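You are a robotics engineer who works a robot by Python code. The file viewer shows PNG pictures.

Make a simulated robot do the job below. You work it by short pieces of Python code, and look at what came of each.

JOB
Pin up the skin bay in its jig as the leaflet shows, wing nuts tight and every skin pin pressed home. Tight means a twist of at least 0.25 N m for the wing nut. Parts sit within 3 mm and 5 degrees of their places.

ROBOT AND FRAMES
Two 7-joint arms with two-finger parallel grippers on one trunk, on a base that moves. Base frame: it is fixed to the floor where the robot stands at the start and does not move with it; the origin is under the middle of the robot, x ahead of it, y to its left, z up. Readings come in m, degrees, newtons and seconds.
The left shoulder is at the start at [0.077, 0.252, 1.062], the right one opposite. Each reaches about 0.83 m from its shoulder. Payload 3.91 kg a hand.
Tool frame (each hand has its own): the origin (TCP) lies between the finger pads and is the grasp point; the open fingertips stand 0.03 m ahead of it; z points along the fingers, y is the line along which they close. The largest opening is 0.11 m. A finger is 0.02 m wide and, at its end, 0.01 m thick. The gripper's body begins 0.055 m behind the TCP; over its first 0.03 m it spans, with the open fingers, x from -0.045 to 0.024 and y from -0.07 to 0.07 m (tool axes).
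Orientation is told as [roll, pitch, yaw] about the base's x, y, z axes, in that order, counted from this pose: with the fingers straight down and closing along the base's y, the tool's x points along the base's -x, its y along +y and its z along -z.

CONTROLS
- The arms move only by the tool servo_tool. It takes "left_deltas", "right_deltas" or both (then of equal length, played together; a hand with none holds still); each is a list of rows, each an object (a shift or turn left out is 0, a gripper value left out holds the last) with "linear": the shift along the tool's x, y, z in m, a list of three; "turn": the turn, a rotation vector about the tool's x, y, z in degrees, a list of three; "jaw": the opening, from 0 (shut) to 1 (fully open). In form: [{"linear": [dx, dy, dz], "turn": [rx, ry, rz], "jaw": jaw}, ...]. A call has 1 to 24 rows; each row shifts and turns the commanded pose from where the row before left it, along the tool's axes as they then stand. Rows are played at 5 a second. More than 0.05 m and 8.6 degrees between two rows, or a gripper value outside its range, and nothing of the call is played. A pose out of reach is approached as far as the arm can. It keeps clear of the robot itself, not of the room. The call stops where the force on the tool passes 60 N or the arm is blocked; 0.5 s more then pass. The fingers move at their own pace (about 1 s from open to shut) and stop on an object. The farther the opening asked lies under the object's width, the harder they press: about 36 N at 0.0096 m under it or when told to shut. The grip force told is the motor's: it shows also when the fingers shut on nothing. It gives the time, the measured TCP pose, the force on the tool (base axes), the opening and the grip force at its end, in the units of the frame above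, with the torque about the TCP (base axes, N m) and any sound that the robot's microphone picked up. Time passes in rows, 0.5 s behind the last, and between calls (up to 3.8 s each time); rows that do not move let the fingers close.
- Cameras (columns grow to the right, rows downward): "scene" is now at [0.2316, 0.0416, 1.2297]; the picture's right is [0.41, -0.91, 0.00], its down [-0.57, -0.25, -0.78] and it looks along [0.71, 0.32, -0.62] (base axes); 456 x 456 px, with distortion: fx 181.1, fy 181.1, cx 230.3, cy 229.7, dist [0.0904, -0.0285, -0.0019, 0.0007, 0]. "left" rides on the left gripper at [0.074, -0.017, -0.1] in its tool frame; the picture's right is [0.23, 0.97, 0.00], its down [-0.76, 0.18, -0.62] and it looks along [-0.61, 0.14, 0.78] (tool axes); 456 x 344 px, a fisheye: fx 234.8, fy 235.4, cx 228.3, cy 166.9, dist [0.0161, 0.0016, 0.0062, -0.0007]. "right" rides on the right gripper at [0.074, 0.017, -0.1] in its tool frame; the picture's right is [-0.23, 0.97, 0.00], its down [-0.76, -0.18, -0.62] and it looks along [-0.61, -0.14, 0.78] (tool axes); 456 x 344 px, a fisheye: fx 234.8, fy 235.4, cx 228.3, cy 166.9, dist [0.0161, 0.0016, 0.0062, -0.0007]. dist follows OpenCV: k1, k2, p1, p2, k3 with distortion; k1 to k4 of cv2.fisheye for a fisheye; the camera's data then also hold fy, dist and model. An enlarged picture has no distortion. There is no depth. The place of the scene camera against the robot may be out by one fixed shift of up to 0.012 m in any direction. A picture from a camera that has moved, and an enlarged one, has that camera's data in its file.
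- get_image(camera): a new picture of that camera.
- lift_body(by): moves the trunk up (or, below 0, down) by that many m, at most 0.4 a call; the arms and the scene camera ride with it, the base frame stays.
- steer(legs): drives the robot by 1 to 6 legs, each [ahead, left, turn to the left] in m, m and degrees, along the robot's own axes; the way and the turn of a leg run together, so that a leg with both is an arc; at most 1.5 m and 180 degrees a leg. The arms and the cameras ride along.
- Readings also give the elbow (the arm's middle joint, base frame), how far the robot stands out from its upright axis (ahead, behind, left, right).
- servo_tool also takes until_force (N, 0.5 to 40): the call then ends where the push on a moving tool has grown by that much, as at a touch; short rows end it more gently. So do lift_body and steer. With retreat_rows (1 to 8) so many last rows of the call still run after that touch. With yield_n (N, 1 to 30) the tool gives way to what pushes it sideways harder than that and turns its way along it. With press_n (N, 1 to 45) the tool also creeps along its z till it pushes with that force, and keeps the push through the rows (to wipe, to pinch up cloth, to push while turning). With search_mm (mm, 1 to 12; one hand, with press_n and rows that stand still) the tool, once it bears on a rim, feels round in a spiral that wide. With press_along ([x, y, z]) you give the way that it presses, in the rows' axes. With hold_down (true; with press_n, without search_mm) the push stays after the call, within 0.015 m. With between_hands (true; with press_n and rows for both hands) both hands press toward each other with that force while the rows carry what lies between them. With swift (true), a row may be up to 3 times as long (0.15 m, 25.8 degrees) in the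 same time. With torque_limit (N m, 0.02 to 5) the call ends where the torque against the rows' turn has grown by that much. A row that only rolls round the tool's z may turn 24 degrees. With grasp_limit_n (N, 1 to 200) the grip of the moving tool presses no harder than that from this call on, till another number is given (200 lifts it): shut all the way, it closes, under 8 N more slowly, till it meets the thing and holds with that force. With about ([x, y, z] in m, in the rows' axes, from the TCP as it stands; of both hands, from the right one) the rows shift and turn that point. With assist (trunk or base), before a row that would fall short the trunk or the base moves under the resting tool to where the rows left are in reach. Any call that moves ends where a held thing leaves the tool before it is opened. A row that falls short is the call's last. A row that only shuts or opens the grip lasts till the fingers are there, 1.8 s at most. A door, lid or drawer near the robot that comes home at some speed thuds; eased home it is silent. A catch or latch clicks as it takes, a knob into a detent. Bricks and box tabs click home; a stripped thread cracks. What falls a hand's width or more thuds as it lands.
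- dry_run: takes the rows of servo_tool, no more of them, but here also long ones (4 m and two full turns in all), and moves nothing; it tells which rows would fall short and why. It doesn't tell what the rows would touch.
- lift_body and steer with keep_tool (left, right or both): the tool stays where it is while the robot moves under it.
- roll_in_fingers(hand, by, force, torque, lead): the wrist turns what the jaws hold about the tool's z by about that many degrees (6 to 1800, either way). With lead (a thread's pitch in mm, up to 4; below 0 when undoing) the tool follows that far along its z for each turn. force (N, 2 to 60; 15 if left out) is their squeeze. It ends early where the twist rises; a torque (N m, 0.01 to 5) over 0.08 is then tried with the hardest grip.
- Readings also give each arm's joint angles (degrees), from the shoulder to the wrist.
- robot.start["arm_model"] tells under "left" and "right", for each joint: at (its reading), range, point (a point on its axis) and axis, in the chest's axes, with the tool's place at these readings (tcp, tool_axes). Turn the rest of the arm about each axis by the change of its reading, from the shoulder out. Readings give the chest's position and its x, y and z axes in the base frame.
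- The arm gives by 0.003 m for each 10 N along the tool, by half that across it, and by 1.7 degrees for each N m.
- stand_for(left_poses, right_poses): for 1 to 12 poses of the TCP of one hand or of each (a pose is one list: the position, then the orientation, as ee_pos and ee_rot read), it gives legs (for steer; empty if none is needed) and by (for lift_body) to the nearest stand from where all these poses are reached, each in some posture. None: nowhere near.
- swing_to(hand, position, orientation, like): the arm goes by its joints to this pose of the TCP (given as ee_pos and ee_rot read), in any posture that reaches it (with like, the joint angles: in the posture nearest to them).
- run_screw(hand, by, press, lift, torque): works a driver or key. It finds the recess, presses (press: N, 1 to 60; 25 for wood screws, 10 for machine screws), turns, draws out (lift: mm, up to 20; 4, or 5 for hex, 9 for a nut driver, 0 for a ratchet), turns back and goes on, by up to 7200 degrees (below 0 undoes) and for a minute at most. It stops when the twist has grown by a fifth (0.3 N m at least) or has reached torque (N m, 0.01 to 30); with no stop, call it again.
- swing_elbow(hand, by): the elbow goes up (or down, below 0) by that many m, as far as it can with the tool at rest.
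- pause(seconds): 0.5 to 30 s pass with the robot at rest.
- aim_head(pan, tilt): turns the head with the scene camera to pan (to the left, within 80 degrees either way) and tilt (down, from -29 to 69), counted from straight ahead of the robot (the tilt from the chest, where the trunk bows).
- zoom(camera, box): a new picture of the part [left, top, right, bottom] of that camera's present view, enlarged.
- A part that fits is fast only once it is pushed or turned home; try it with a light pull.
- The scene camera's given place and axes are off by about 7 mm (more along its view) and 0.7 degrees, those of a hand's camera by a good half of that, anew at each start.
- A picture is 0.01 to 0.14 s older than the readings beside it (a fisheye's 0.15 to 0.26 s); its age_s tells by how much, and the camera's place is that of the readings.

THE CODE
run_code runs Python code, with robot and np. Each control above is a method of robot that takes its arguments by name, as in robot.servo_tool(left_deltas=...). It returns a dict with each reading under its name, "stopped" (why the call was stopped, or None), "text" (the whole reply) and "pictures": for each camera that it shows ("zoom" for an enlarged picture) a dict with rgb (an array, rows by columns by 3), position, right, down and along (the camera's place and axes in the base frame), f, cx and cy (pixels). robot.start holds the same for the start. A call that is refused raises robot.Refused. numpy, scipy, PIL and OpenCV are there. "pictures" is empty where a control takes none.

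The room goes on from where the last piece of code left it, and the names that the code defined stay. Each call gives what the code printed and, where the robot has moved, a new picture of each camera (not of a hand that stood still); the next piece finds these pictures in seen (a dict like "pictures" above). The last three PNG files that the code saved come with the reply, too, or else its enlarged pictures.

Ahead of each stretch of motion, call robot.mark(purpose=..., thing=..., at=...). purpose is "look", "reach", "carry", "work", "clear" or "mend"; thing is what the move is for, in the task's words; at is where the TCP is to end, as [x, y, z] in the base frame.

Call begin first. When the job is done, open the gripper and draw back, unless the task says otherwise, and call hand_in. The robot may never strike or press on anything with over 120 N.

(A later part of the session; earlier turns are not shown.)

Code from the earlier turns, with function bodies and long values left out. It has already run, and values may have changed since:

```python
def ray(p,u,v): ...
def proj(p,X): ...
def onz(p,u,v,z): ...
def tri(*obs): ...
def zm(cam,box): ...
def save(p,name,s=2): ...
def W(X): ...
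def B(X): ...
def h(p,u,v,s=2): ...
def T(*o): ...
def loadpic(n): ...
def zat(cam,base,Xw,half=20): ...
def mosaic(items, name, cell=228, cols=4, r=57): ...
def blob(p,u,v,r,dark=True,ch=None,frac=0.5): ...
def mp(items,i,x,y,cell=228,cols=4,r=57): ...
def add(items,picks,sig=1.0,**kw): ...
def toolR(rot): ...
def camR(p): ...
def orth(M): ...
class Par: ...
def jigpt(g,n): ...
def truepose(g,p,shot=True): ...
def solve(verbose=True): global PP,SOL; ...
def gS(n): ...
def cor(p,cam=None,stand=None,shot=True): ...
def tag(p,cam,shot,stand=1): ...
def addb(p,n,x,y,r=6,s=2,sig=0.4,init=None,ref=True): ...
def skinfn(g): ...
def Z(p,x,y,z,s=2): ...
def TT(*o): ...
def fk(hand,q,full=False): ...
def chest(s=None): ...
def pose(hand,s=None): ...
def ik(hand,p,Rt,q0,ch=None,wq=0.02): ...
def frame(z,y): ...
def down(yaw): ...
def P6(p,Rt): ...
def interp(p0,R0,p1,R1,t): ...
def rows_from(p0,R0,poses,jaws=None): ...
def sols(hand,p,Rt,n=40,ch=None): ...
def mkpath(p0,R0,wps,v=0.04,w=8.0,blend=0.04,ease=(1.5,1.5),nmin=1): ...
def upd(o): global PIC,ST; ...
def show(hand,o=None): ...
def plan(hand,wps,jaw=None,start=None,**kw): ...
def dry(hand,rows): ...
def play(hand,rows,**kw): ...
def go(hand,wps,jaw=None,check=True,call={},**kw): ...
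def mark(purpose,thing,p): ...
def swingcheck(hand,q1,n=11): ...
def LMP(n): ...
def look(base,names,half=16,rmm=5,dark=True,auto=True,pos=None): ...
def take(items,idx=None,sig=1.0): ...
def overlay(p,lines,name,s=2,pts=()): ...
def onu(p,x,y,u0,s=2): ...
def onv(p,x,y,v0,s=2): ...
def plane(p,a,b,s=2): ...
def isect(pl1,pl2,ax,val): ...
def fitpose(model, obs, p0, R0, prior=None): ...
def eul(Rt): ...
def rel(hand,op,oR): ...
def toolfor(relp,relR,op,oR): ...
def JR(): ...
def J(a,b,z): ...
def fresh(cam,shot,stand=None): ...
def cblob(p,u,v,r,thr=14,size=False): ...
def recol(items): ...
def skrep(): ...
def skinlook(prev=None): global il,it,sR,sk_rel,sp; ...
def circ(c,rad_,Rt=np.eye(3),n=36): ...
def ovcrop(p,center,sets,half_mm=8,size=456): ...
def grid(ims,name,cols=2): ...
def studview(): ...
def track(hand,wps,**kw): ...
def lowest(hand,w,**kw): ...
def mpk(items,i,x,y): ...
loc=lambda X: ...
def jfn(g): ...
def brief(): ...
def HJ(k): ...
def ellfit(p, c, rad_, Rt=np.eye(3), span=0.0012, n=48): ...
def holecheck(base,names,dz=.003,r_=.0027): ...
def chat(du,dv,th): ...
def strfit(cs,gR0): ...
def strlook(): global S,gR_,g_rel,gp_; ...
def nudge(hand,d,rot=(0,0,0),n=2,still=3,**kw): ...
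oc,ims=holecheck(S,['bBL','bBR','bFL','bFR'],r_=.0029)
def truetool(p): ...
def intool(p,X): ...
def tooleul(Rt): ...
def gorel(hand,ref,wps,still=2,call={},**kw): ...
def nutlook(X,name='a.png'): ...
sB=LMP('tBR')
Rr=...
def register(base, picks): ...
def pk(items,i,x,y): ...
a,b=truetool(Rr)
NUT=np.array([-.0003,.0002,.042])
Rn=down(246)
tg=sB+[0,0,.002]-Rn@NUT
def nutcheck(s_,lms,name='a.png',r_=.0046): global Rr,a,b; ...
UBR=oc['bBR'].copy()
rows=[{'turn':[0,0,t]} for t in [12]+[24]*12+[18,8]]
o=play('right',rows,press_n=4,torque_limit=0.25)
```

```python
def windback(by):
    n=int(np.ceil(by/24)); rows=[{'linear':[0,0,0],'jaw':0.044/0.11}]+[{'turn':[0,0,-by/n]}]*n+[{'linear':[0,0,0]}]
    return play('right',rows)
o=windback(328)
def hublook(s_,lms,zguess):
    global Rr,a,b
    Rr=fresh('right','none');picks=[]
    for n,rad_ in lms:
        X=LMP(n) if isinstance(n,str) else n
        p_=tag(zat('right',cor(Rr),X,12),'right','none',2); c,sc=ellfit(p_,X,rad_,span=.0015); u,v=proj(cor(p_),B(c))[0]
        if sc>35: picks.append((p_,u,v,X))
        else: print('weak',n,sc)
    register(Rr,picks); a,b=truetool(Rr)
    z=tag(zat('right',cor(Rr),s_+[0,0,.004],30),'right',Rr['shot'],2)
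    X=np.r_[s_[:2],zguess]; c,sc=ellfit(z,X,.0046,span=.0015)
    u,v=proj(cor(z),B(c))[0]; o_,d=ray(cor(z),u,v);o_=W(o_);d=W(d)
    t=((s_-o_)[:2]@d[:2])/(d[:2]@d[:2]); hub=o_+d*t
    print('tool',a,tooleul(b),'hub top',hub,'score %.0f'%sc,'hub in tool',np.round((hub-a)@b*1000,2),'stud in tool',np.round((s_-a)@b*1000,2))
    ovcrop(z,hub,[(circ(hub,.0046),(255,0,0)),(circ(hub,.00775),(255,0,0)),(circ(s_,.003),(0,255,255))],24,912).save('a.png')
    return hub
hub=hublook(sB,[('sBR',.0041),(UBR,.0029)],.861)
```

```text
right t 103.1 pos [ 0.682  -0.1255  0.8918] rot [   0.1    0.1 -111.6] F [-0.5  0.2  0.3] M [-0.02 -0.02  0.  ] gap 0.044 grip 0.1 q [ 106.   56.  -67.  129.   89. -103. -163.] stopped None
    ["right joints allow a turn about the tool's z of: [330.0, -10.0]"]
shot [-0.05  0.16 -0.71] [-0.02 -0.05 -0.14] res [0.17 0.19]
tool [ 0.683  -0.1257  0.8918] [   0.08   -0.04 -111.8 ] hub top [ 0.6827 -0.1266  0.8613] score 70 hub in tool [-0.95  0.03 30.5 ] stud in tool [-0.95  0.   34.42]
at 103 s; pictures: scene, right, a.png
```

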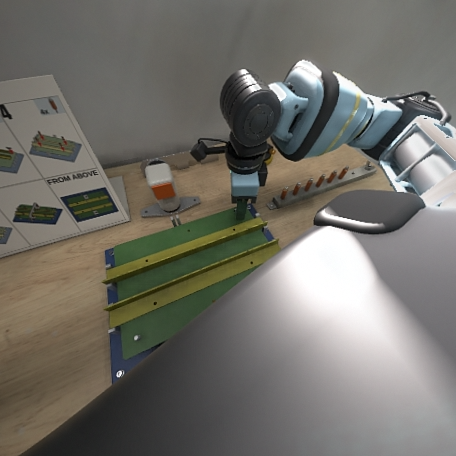

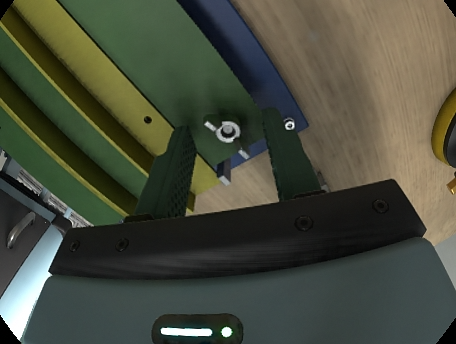

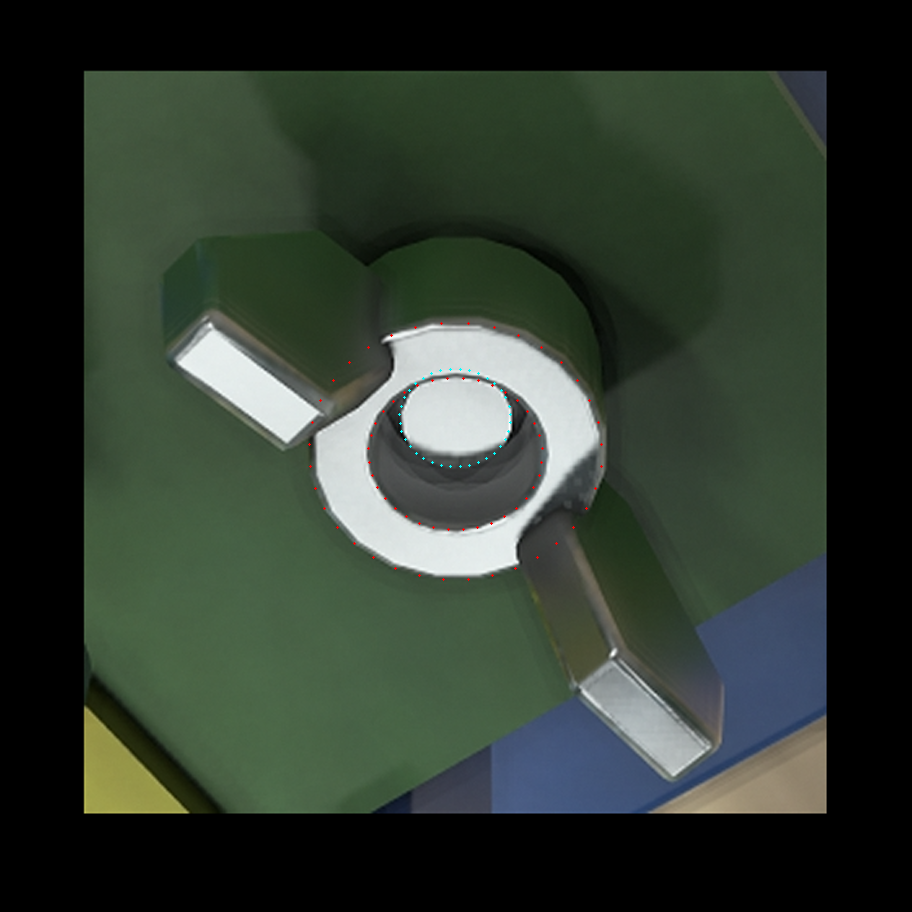

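```python
S=fresh('scene','scene7');z=tag(zat('scene',cor(S),sB+[0,0,.008],12),'scene','scene7',2);save(z,'b.png')
zr=tag(zat('right',cor(Rr),sB+[0,0,.008],36),'right',Rr['shot'],2);save(zr,'a.png')
```

```text
at 103 s; pictures: b.png, a.png
```

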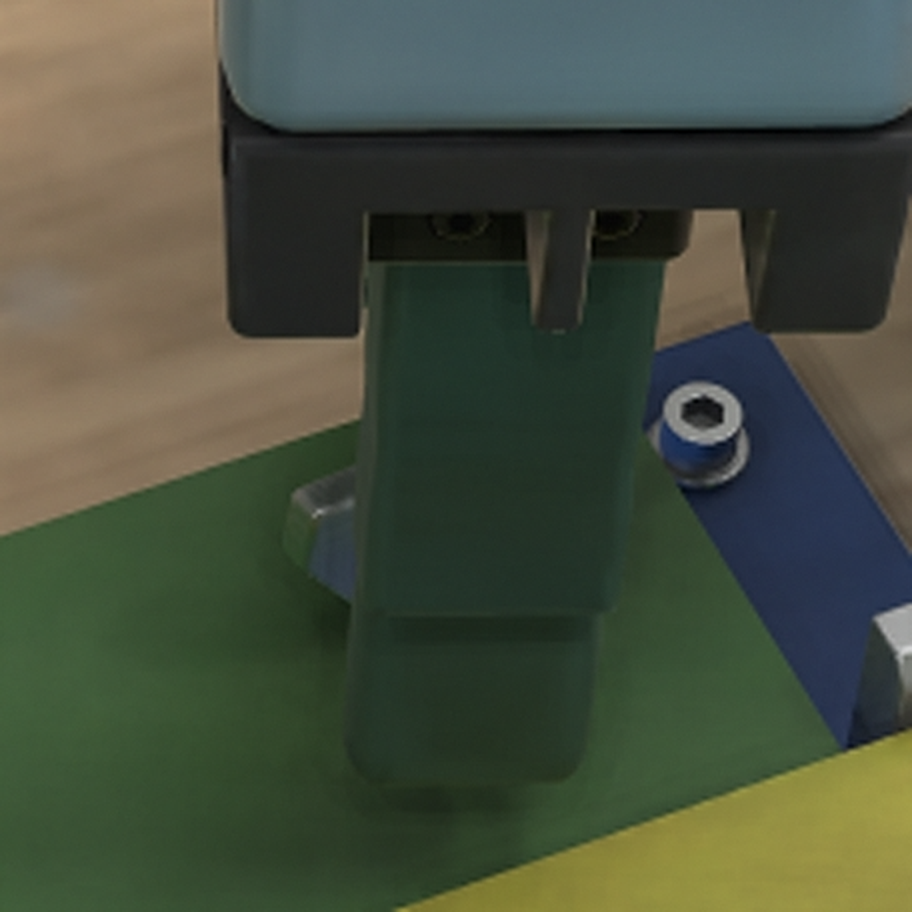

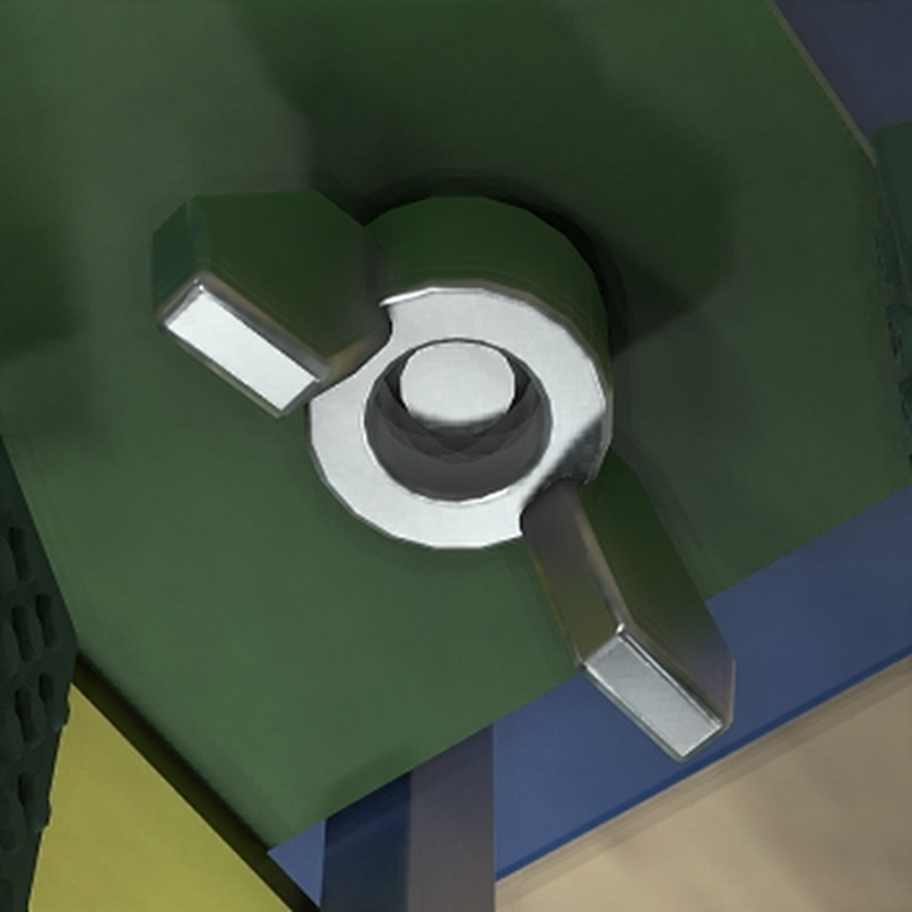

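```python
X,e=TT((z,302,504),(zr,181,302));print(X,e,'hub top from wing',X[2]-.0109)
def regrip(d):
    return play('right',[{'linear':[float(x) for x in d]},{'linear':[0,0,0],'jaw':0.0}])
hubt=(hub-a)@b
o=regrip([hubt[0],hubt[1],hubt[2]-.0322])
```

```text
[ 0.6797 -0.1091  0.8719] [0.0002, 0.0002] hub top from wing 0.8609759298634716
right t 103.9 pos [ 0.6836 -0.1258  0.8929] rot [   0.1    0.1 -111.9] F [-1.2  0.4  0.7] M [ 0.02 -0.01 -0.03] gap 0.0031 grip 35.8 q [ 106.   56.  -66.  129.   89. -103. -163.] stopped None
    ["right joints allow a turn about the tool's z of: [330.0, -10.0]"]
at 104 s; pictures: scene, right
```

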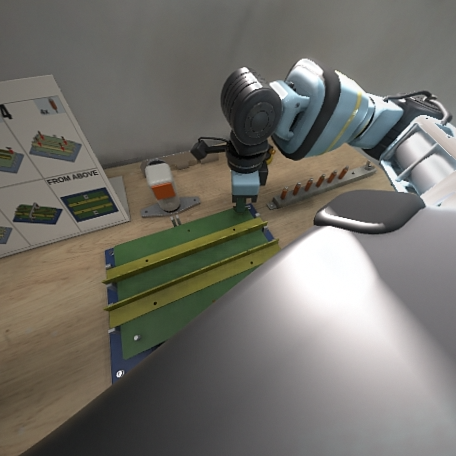

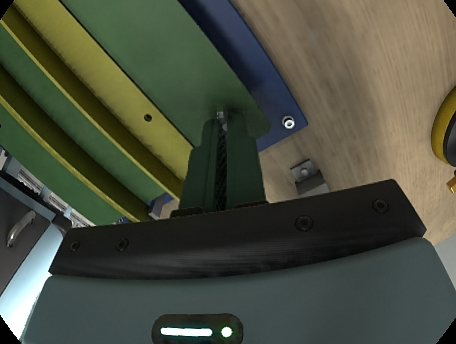

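```python
def stroke(by,step=24,lim=0.2,lead=.00125):
    ts=[12]; rest=by-12-8; n=int(np.ceil(rest/step)); ts=[min(12,step)]+[rest/n]*n+[8]
    return play('right',[{'turn':[0,0,t],'linear':[0,0,lead*t/360]} for t in ts],torque_limit=lim)
o=stroke(328)
if not o['stopped']:
    o=windback(328); hub=hublook(sB,[('sBR',.0041),(UBR,.0029)],.860)
```

```text
right t 107.4 pos [ 0.6834 -0.1252  0.8916] rot [ -0.1   0.1 -79.9] F [ 0.1  1.4 -0.7] M [ 0.    0.   -0.03] gap 0.003 grip 36.0 q [ 105.   56.  -66.  129.   89. -104.  165.] stopped None
    ["right joints allow a turn about the tool's z of: [0.0, -330.0]"]
right t 111.4 pos [ 0.6835 -0.1264  0.8924] rot [  -0.1    0.3 -111.5] F [-0.2 -0.6  0.2] M [0.01 0.02 0.  ] gap 0.0443 grip 0.0 q [ 106.   56.  -67.  129.   89. -103. -164.] stopped None
    ["right joints allow a turn about the tool's z of: [330.0, -10.0]"]
shot [-0.15 -0.51 -1.25] [-0.03 -0.05 -0.12] res [0.18 0.19]
tool [ 0.6827 -0.1267  0.8915] [  -0.02    0.18 -111.54] hub top [ 0.6826 -0.1265  0.8601] score 70 hub in tool [-0.   -0.18 31.42] stud in tool [-0.05 -0.04 34.12]
at 111 s; pictures: scene, right, a.png
```

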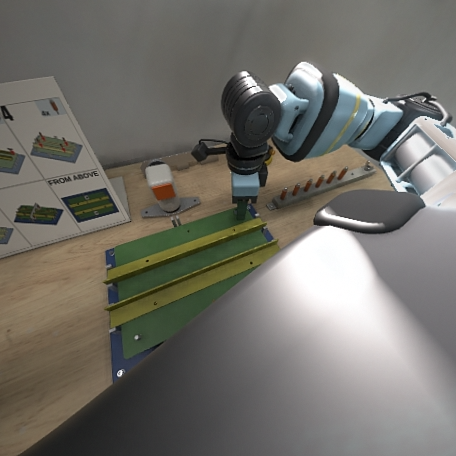

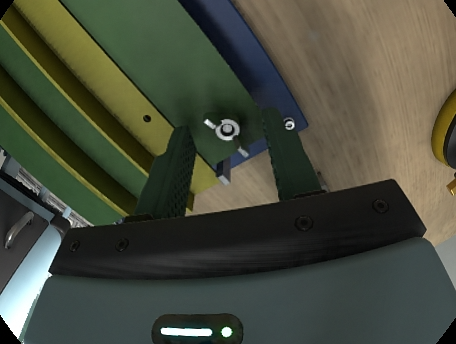

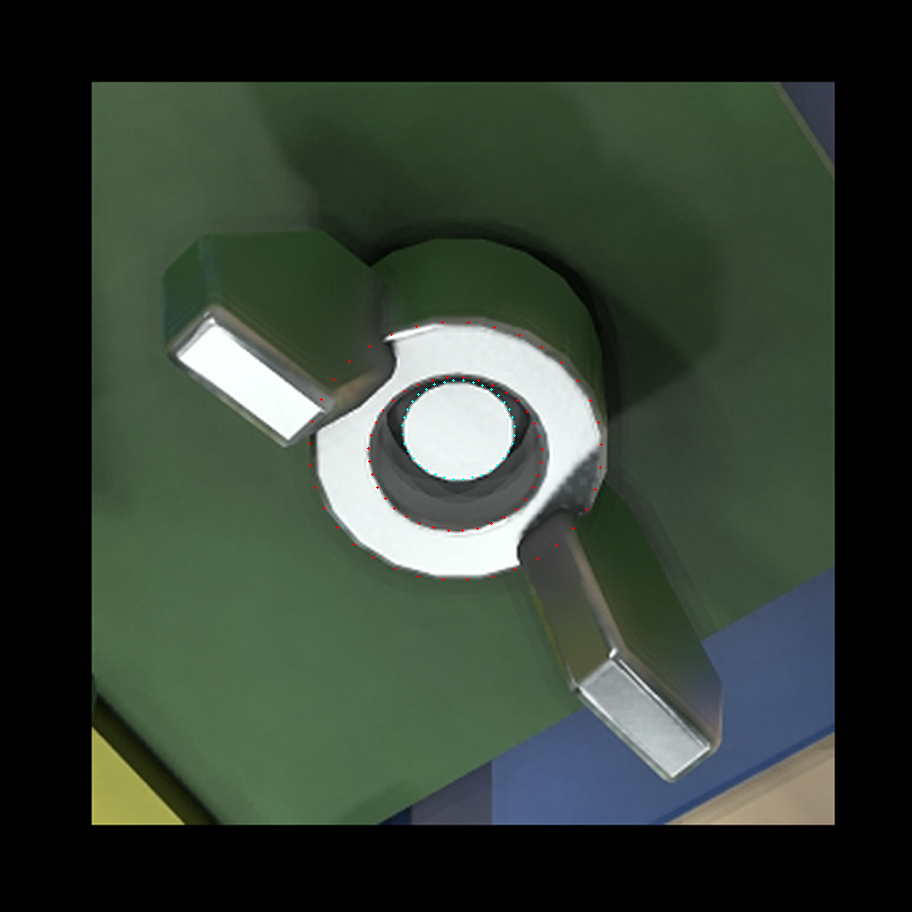

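```python
hubt=(hub-a)@b
o=regrip([hubt[0],hubt[1],hubt[2]-.0318])
o=stroke(328)
if not o['stopped']:
    o=windback(328); hub=hublook(sB,[('sBR',.0041),(UBR,.0029)],.8588)
```

```text
right t 112.3 pos [ 0.684  -0.1258  0.893 ] rot [  -0.1    0.4 -111.7] F [1.6 0.  0.7] M [-0.02 -0.03 -0.05] gap 0.003 grip 36.1 q [ 106.   56.  -66.  129.   89. -103. -163.] stopped None
    ["right joints allow a turn about the tool's z of: [330.0, -10.0]"]
right t 115.7 pos [ 0.6836 -0.1263  0.8919] rot [ -0.1   0.1 -80. ] F [-2.9  1.4  0.5] M [-0.06 -0.01  0.02] gap 0.0034 grip 36.2 q [ 104.   56.  -65.  129.   88. -104.  165.] stopped None
    ["right joints allow a turn about the tool's z of: [0.0, -330.0]"]
right t 119.7 pos [ 0.6831 -0.1262  0.8919] rot [  -0.3    0.  -111.7] F [-0.5  0.2  0.4] M [-0.03  0.05 -0.02] gap 0.0439 grip 0.1 q [ 107.   57.  -68.  129.   90. -102. -163.] stopped None
    ["right joints allow a turn about the tool's z of: [330.0, -10.0]"]
shot [-0.4  -0.35 -0.75] [-0.02  0.01 -0.04] res [0.08 0.08]
tool [ 0.6822 -0.1269  0.8914] [  -0.25   -0.01 -111.67] hub top [ 0.6828 -0.1266  0.8585] score 70 hub in tool [ 0.44  0.54 32.89] stud in tool [ 0.46  0.47 34.04]
at 120 s; pictures: scene, a.png
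```

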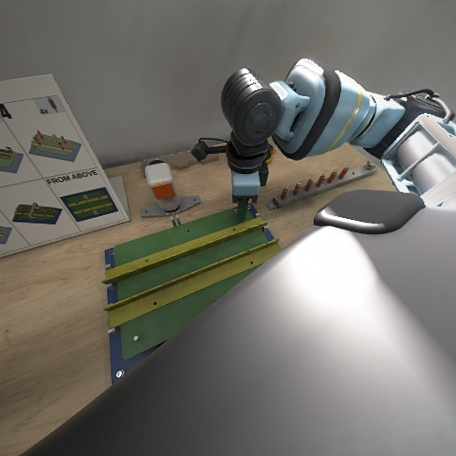

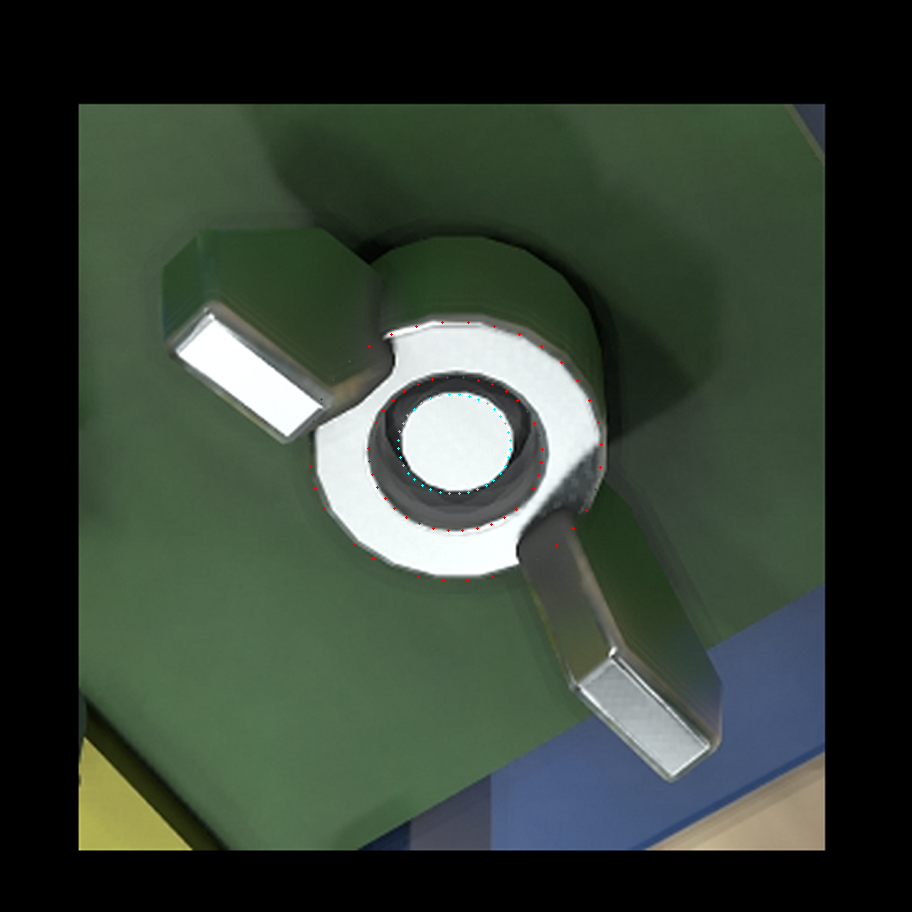

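```python
hubt=(hub-a)@b
o=regrip([hubt[0]*.7,hubt[1]*.7,hubt[2]-.0318])
ts=[14]+[24]*8+[16]+[7.5]*14
o=play('right',[{'turn':[0,0,t],'linear':[0,0,.00125*t/360]} for t in ts],torque_limit=0.3)
```

```text
right t 120.6 pos [ 0.683  -0.1249  0.8896] rot [  -0.3    0.  -111.7] F [ 0.   0.4 -0.2] M [-0.06 -0.01 -0.01] gap 0.0033 grip 36.1 q [ 107.   56.  -68.  129.   89. -102. -163.] stopped None
    ["right joints allow a turn about the tool's z of: [330.0, -10.0]"]
right t 125.8 pos [ 0.6823 -0.1253  0.89  ] rot [ -0.1   0.2 -78.6] F [-2.   1.1 -0.6] M [0.02 0.03 0.04] gap 0.003 grip 35.8 q [ 103.   56.  -64.  129.   88. -104.  164.] stopped None
    ["right joints allow a turn about the tool's z of: [10.0, -330.0]"]
at 126 s; pictures: scene, right
```

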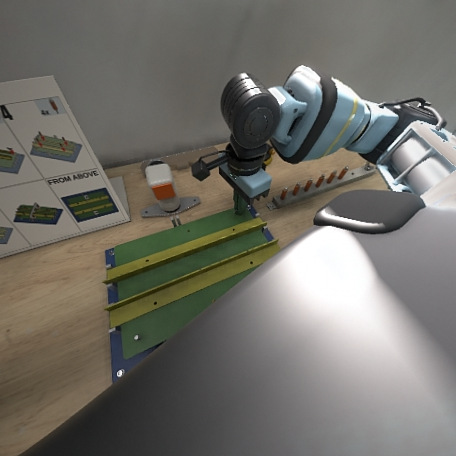

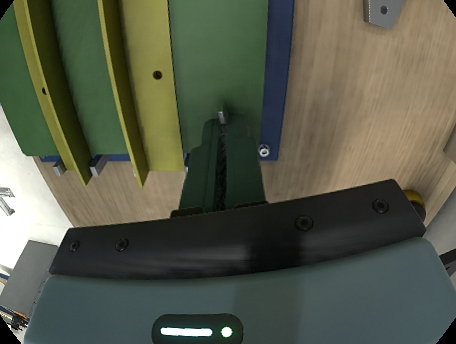

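```python
o=windback(180); hub=hublook(sB,[('sBR',.0041),(UBR,.0029)],.8575)
```

```text
right t 128.5 pos [ 0.6848 -0.1249  0.8893] rot [  0.1  -0.1 101.4] F [1.  0.2 0.1] M [0.03 0.03 0.  ] gap 0.0442 grip 0.0 q [ 104.   56.  -66.  128.   88. -103.  -17.] stopped None
    ["right joints allow a turn about the tool's z of: [190.0, -150.0]"]
weak [ 0.6404 -0.0914  0.8504] 9.191112
shot [-0.83  0.91 -0.02] [0.01 0.07 0.02] res [0.06]
tool [ 0.683  -0.1263  0.8905] [  0.2   -0.18 101.46] hub top [ 0.6822 -0.1266  0.8572] score 69 hub in tool [ 0.27  0.74 33.37] stud in tool [ 0.39  0.22 33.15]
at 129 s; pictures: scene, right, a.png
```

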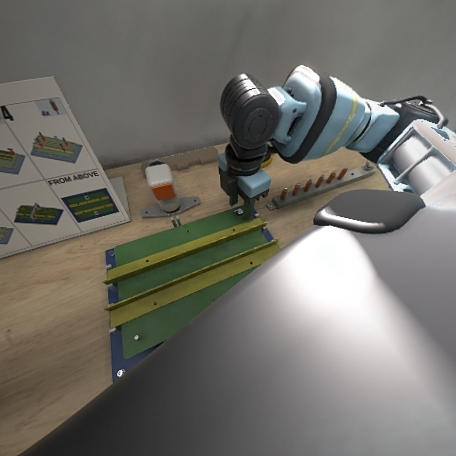

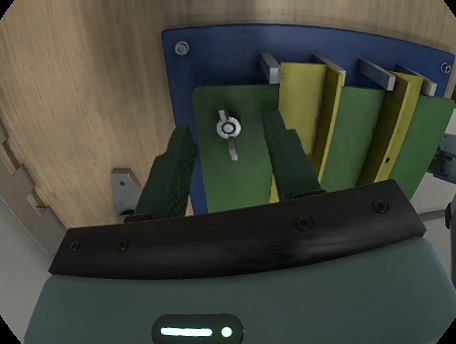

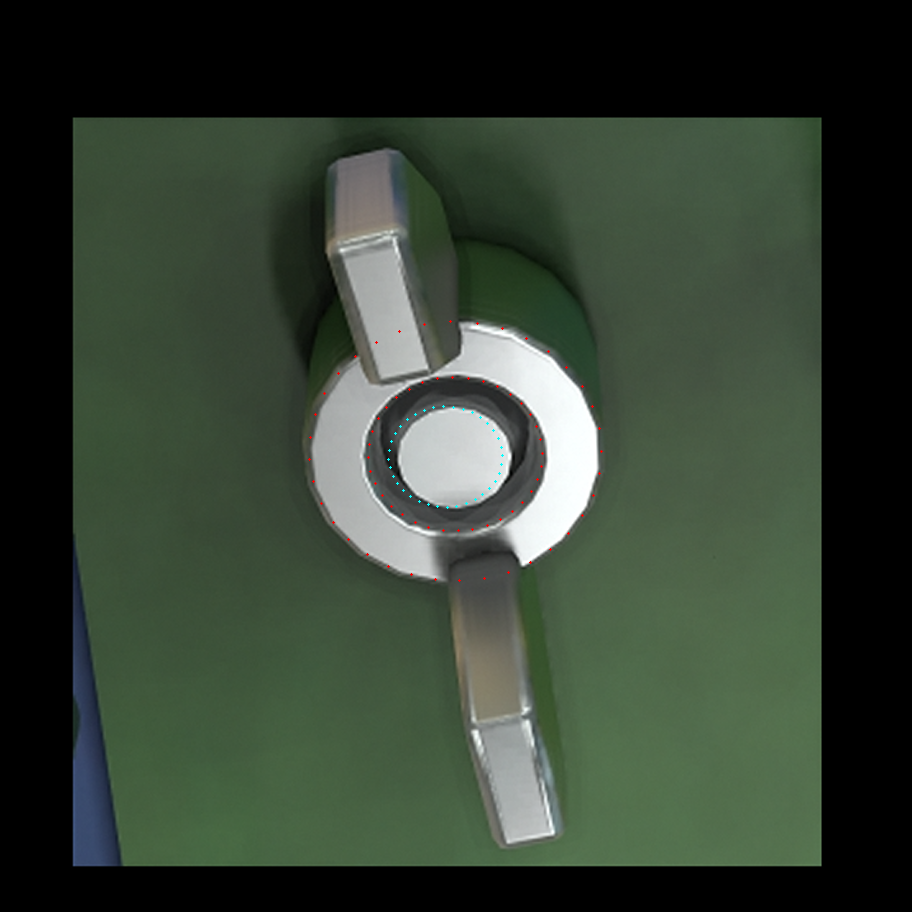

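```python
hubt=(hub-a)@b
o=regrip([hubt[0]*.7,hubt[1]*.7,hubt[2]-.0323])
o=play('right',[{'turn':[0,0,t],'linear':[0,0,.00125*t/360]} for t in [6]*24],torque_limit=0.33)
print(o['right_moment'])
```

```text
right t 129.4 pos [ 0.6829 -0.1262  0.889 ] rot [  0.1  -0.1 101.3] F [ 0.2 -0.4 -0.2] M [0.1  0.03 0.02] gap 0.0031 grip 35.4 q [ 104.   56.  -66.  129.   88. -103.  -16.] stopped None
    ["right joints allow a turn about the tool's z of: [190.0, -150.0]"]
right t 135.4 pos [ 0.6825 -0.126   0.8889] rot [ 0.   0.  25.2] F [-0.5  0.2 -0.6] M [ 0.01  0.01 -0.09] gap 0.0031 grip 35.8 q [ 104.   56.  -65.  129.   88. -104.   60.] stopped stopped in row 14 (right hand): the torque grew by the amount asked; the commanded pose is now the measured one
    ["right joints allow a turn about the tool's z of: [110.0, -230.0]", 'stopped in row 14 (right hand): the torque grew by the amount asked; the commanded pose is now the measured one']
[0.0, 0.01, -0.09]
at 135 s; pictures: scene, right
```

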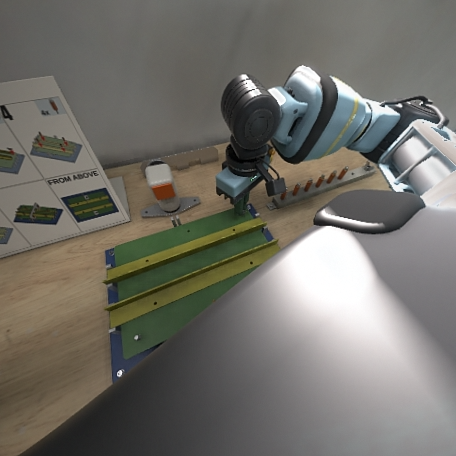

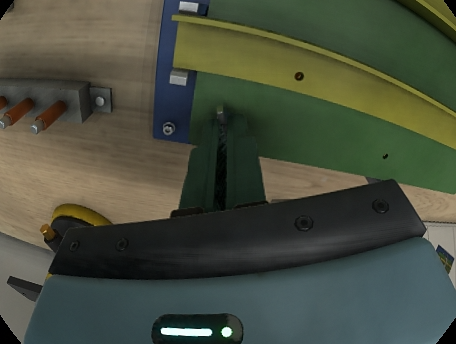

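```python
def proof(target=0.34,maxdeg=14,step=1.2):
    tot=0
    while tot<maxdeg:
        o=upd(robot.servo_tool(right_deltas=[{'turn':[0,0,step]},{'turn':[0,0,0]}])); tot+=step
        m=o['right_moment'][2]; print(round(tot,1),'twist',m,'yaw',o['right_ee_rot'][2],'gap',o['right_finger_gap'],o['stopped'])
        if m>=target: break
    return o
o=proof()
```

```text
1.2 twist 0.19 yaw 63.2 gap 0.0031 None
2.4 twist 0.21 yaw 62.0 gap 0.0031 None
3.6 twist 0.3 yaw 61.1 gap 0.0031 None
4.8 twist 0.34 yaw 59.8 gap 0.0033 None
at 138 s; pictures: scene, right
```

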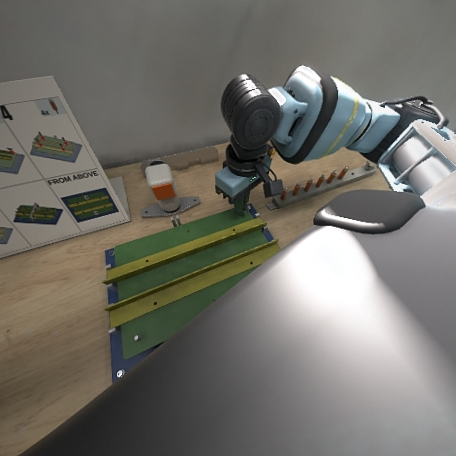

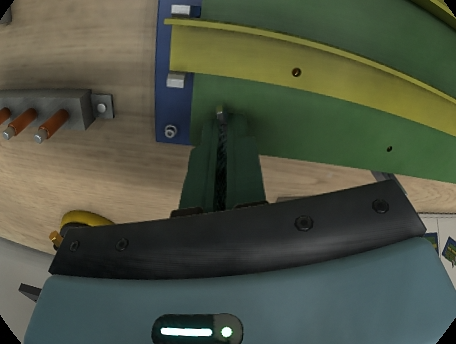

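```python
o=proof(target=0.39,maxdeg=5,step=1.2)
o=upd(robot.pause(seconds=0.5));print(o['right_moment'],o['right_ee_rot'])
```

```text
1.2 twist 0.32 yaw 58.5 gap 0.0033 None
2.4 twist 0.32 yaw 57.6 gap 0.0033 None
3.6 twist 0.36 yaw 56.1 gap 0.0033 None
4.8 twist 0.31 yaw 55.0 gap 0.0033 None
6.0 twist 0.36 yaw 54.0 gap 0.0033 None
[0.03, 0.01, 0.25] [0.0, -0.1, 53.7]
at 141 s; pictures: scene, right
```

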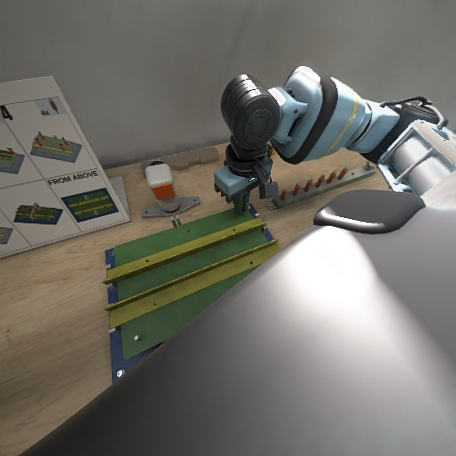

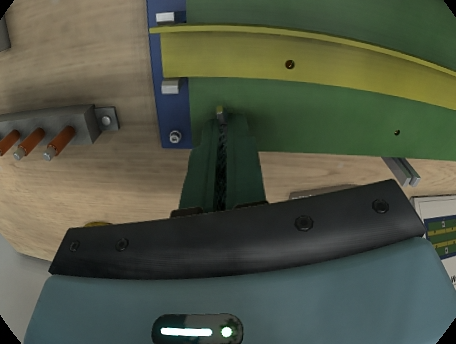

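```python
z=zm('right',[195,85,255,145]);save(z,'a.png')
o=upd(robot.servo_tool(right_deltas=[{'turn':[0,0,2.5],'linear':[0,0,0.00001]}]*6));show('right')
z=zm('right',[195,85,255,145]);save(z,'b.png')
```

```text
right t 142.3 pos [ 0.6825 -0.126   0.8889] rot [0.3 0.1 0.5] F [-1.   0.4 -0.5] M [ 0.04 -0.12  0.44] gap 0.0033 grip 36.2 q [ 103.   56.  -64.  129.   88. -104.   84.] stopped None
    ["right joints allow a turn about the tool's z of: [80.0, -250.0]"]
at 142 s; pictures: scene, right, a.png, b.png
```

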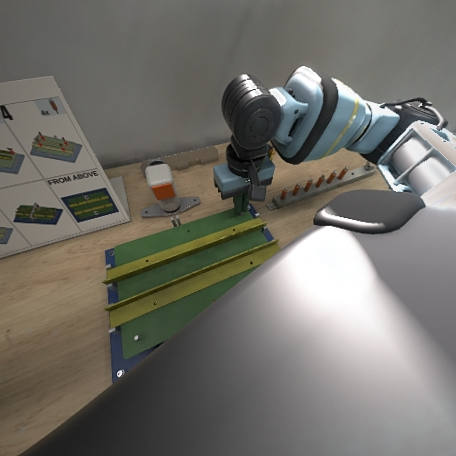

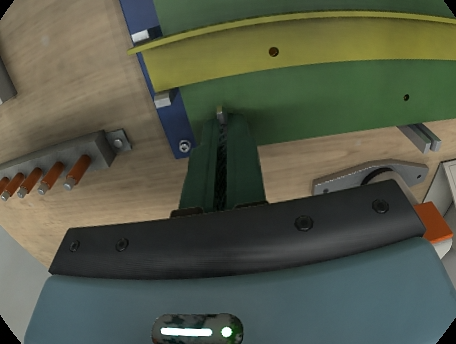

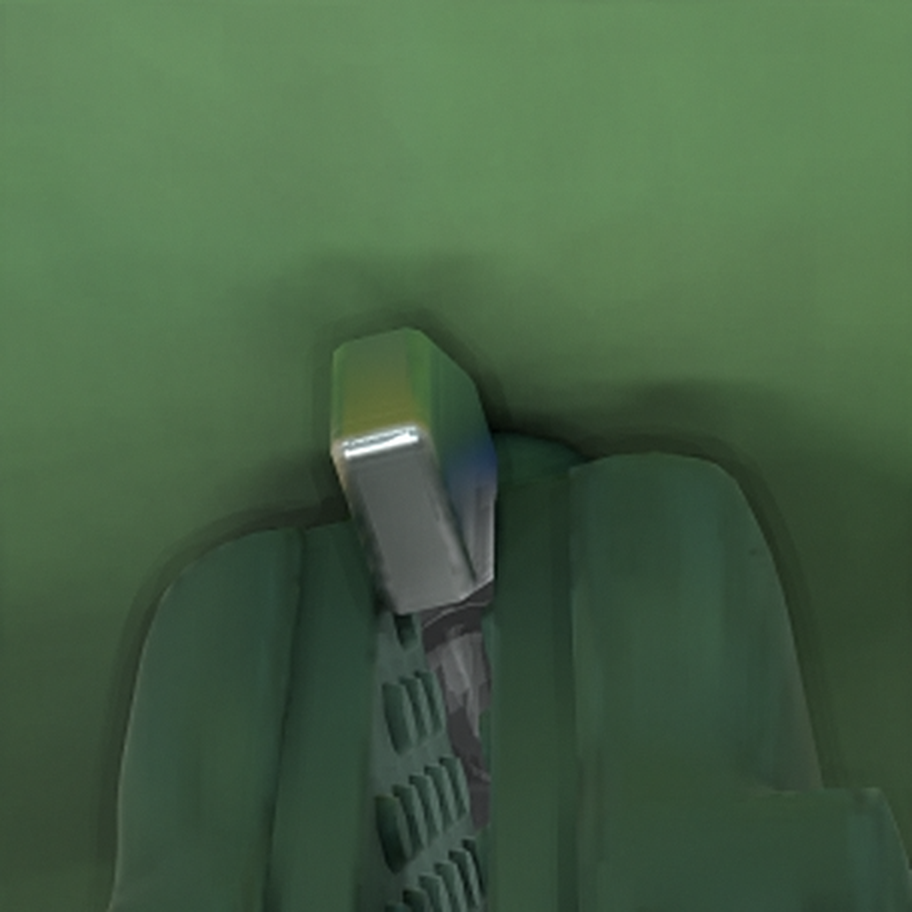

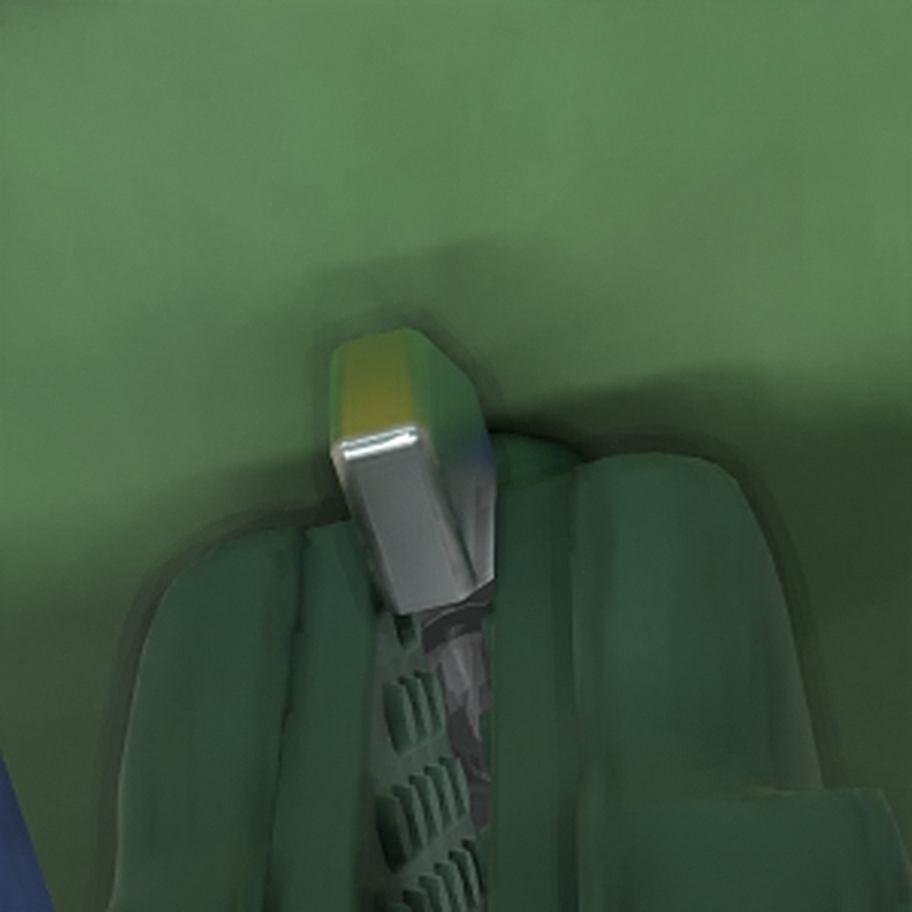

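```python
p,Rt=pose('right')
mark('clear','wing nut',p+[0,0,.045])
o=play('right',[{'linear':[0,0,0],'jaw':0.021/0.11}])
n2=SOL['lm_n2'];Rn=down(159.7);tg=n2+[0,0,.0325]
mark('reach','wing nut',tg)
w=[(p+[0,0,.045],Rt,0.025,0.012),([.69,-.35,.935],down(90)),([.703,-.555,.932],Rn,None,0.02),(tg+[0,0,.03],Rn,0.02,.008),(tg,Rn,0.008)]
q=track('right',w)
rows=plan('right',w,v=0.045,ease=(2,2))+[{'linear':[0,0,0]}]*3
t=dry('right',rows);print(len(rows),t)
if t.startswith('every'):
    o=play('right',rows)
    Rr=fresh('right','none'); z=tag(zat('right',cor(Rr),n2,24),'right','none',2)
    c,s=ellfit(z,n2,.0046,span=.0025); a,b=truetool(Rr)
    ovcrop(z,c,[(circ(c,.0046),(255,0,0)),(circ(c,.00775),(255,0,0))],20,912).save('a.png')
    print('hub top in tool mm',np.round((c-a)@b*1000,2),'score',s,'world',c,tooleul(b))
```

```text
right t 143.4 pos [ 0.6825 -0.1259  0.889 ] rot [ 0.1 -0.  -0.5] F [-0.4 -0.   0.3] M [0.01 0.02 0.04] gap 0.0213 grip 0.1 q [ 103.   56.  -64.  129.   88. -104.   85.] stopped None
    ["right joints allow a turn about the tool's z of: [80.0, -250.0]"]
[ 0.682 -0.126  0.934] [ 108.   55.  -61.  128.   94. -108.   86.] err 0.0 worst 0.0 elbow [ 0.63 -0.42  1.02]
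[ 0.69  -0.35   0.935] [101.  95. -58. 124.  98. -98. -45.] err 0.0 worst 0.0 elbow [ 0.45 -0.54  1.08]
[ 0.703 -0.555  0.932] [ 101.  106.  -65.   94.   96.  -94. -155.] err 0.0 worst 0.0 elbow [ 0.4  -0.55  1.1 ]
[ 0.704 -0.577  0.894] [ 100.  106.  -71.   91.   96.  -88. -159.] err 0.0 worst 0.0 elbow [ 0.4  -0.55  1.09]
[ 0.704 -0.577  0.864] [  99.  105.  -75.   91.   96.  -82. -159.] err 0.0 worst 0.0 elbow [ 0.4  -0.55  1.09]
33 every row is in reach
right t 150.6 pos [ 0.7046 -0.5752  0.8639] rot [  0.    0.  159.5] F [-0.8  0.1  0.1] M [0.03 0.03 0.03] gap 0.0213 grip 0.0 q [ 104.  105.  -79.   91.   94.  -83. -158.] stopped None
    ["right joints allow a turn about the tool's z of: [330.0, -10.0]"]
hub top in tool mm [ 0.4   0.16 33.09] score 64.23592 world [ 0.7045 -0.578   0.8319] [  0.01   0.08 159.58]
at 151 s; pictures: scene, right, a.png
```

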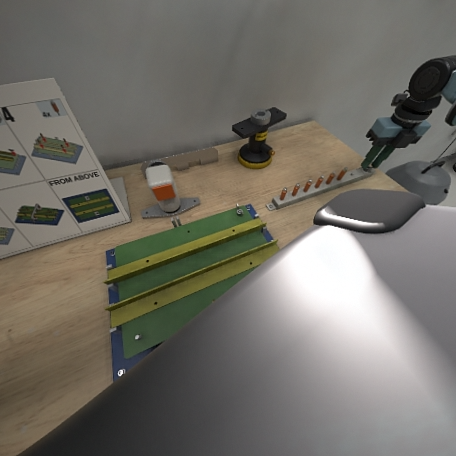

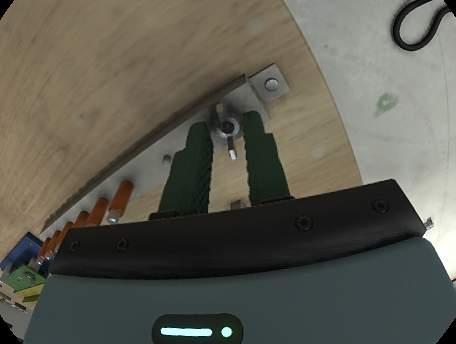

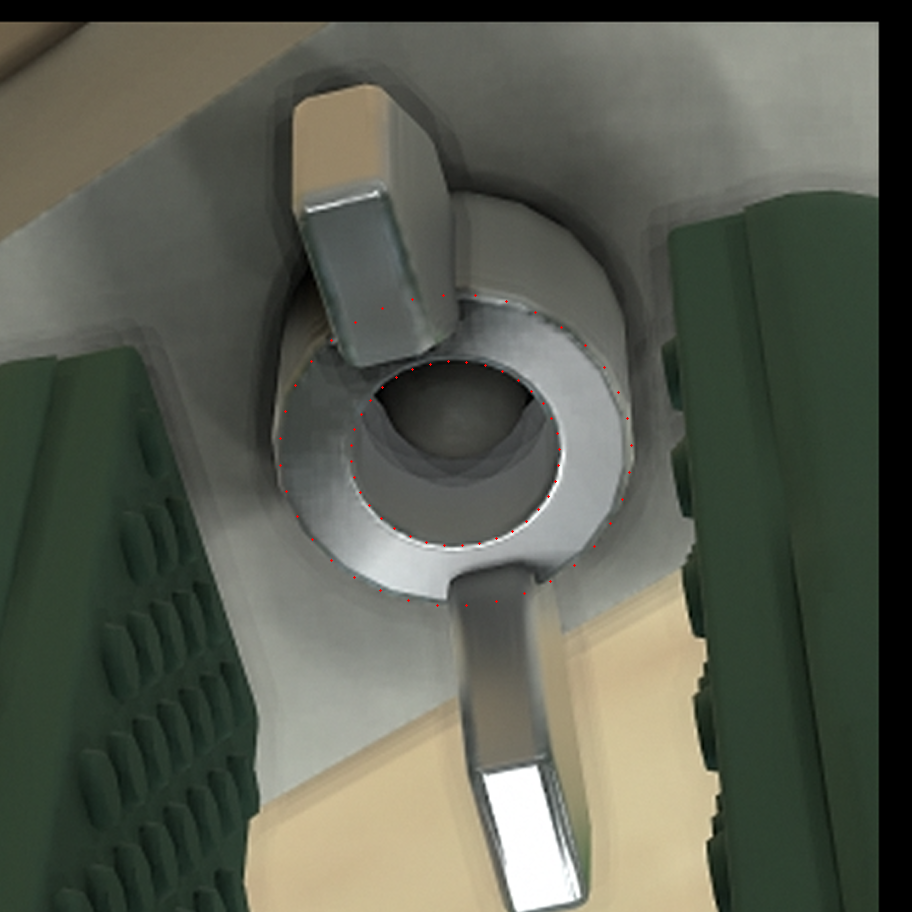

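```python
o=regrip([.0006,.0001,.0005])
p,Rt=pose('right'); sF=LMP('tFL'); print(sF)
w=[(p+[0,0,.065],Rt,0.02,0.015),([.69,-.32,.94],down(205)),([.60,-.02,.942],down(255)),(sF+[0,0,.078],down(288),None,0.008),(sF+[0,0,.065],down(288),0.008)]
q=track('right',w)
rows=plan('right',w,v=0.045,ease=(2,2))+[{'linear':[0,0,0]}]*4
print(len(rows),dry('right',rows))
ex=rows_from(p,Rt,[x[:2] for x in w])+[{'linear':[0,0,.033]}]+[{'turn':[0,0,326/14],'jaw':0.4}]*14
print(robot.dry_run(right_deltas=ex)['text'])
```

```text
right t 151.3 pos [ 0.7061 -0.5759  0.8635] rot [  0.    0.  159.5] F [0.5 0.5 0.4] M [ 0.03  0.   -0.02] gap 0.0031 grip 36.1 q [ 104.  105.  -79.   91.   94.  -84. -158.] stopped None
    ["right joints allow a turn about the tool's z of: [330.0, -10.0]"]
[0.5053 0.1425 0.8574]
[ 0.706 -0.576  0.929] [ 107.  104.  -70.   90.   94.  -95. -158.] err 0.0 worst 0.0 elbow [ 0.4  -0.55  1.09]
[ 0.69 -0.32  0.94] [ 110.   90.  -65.  126.   98. -100. -154.] err 0.0 worst 0.0 elbow [ 0.48 -0.54  1.07]
[ 0.6   -0.02   0.942] [ 118.   34.  -71.  132.   98. -105. -142.] err 0.0 worst 0.0 elbow [ 0.69 -0.3   1.05]
[0.505 0.143 0.935] [ 120.   -1.  -77.  115.   93. -103. -157.] err 0.0 worst 0.0 elbow [ 0.68 -0.1   1.06]
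[0.505 0.143 0.922] [ 119.   -0.  -79.  116.   92. -102. -157.] err 0.0 worst 0.0 elbow [ 0.68 -0.1   1.05]
28 every row is in reach
every row is in reach
at 151 s; pictures: scene, right
```

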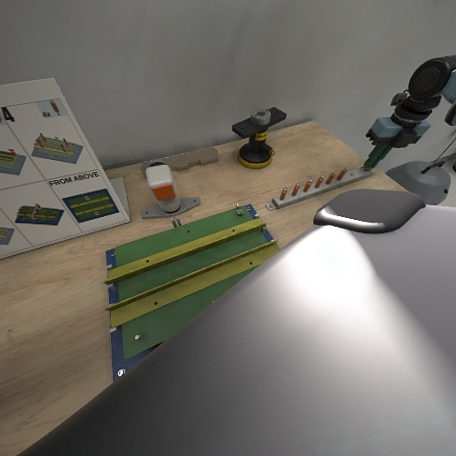

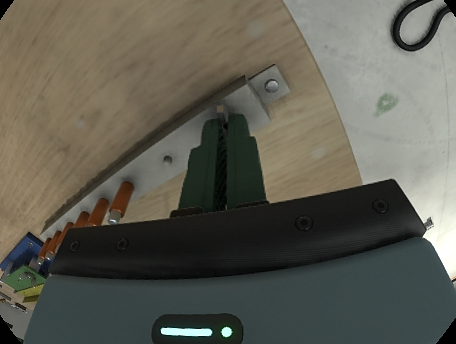

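```python
w=w[:3]+[(sF+[0,0,.078],down(292),None,0.008),(sF+[0,0,.065],down(292),0.008)]
rows=plan('right',w,v=0.045,ease=(2,2))+[{'linear':[0,0,0]}]*4
t=dry('right',rows);print(t)
if t.startswith('every'):
    mark('carry','wing nut',sF+[0,0,.038]);o=play('right',rows)
    Rr=fresh('right','none');S=fresh('scene','scene7')
    i1=look(Rr,['tFL','sFL','jbFL'],auto=False,rmm=7); mosaic(i1,'a.png')
    z=tag(zat('scene',cor(S),sF+[0,0,.015],18),'scene','scene7',2);save(z,'b.png')
```

```text
every row is in reach
right t 157.6 pos [0.504  0.1397 0.9222] rot [  0.   -0.3 -68. ] F [-0.5 -0.4  0.3] M [-0.01 -0.02 -0.02] gap 0.0027 grip 35.2 q [ 123.    0.  -81.  116.   94.  -98. -161.] stopped None
    ["right joints allow a turn about the tool's z of: [340.0, -10.0]"]
at 158 s; pictures: scene, right, a.png, b.png
```

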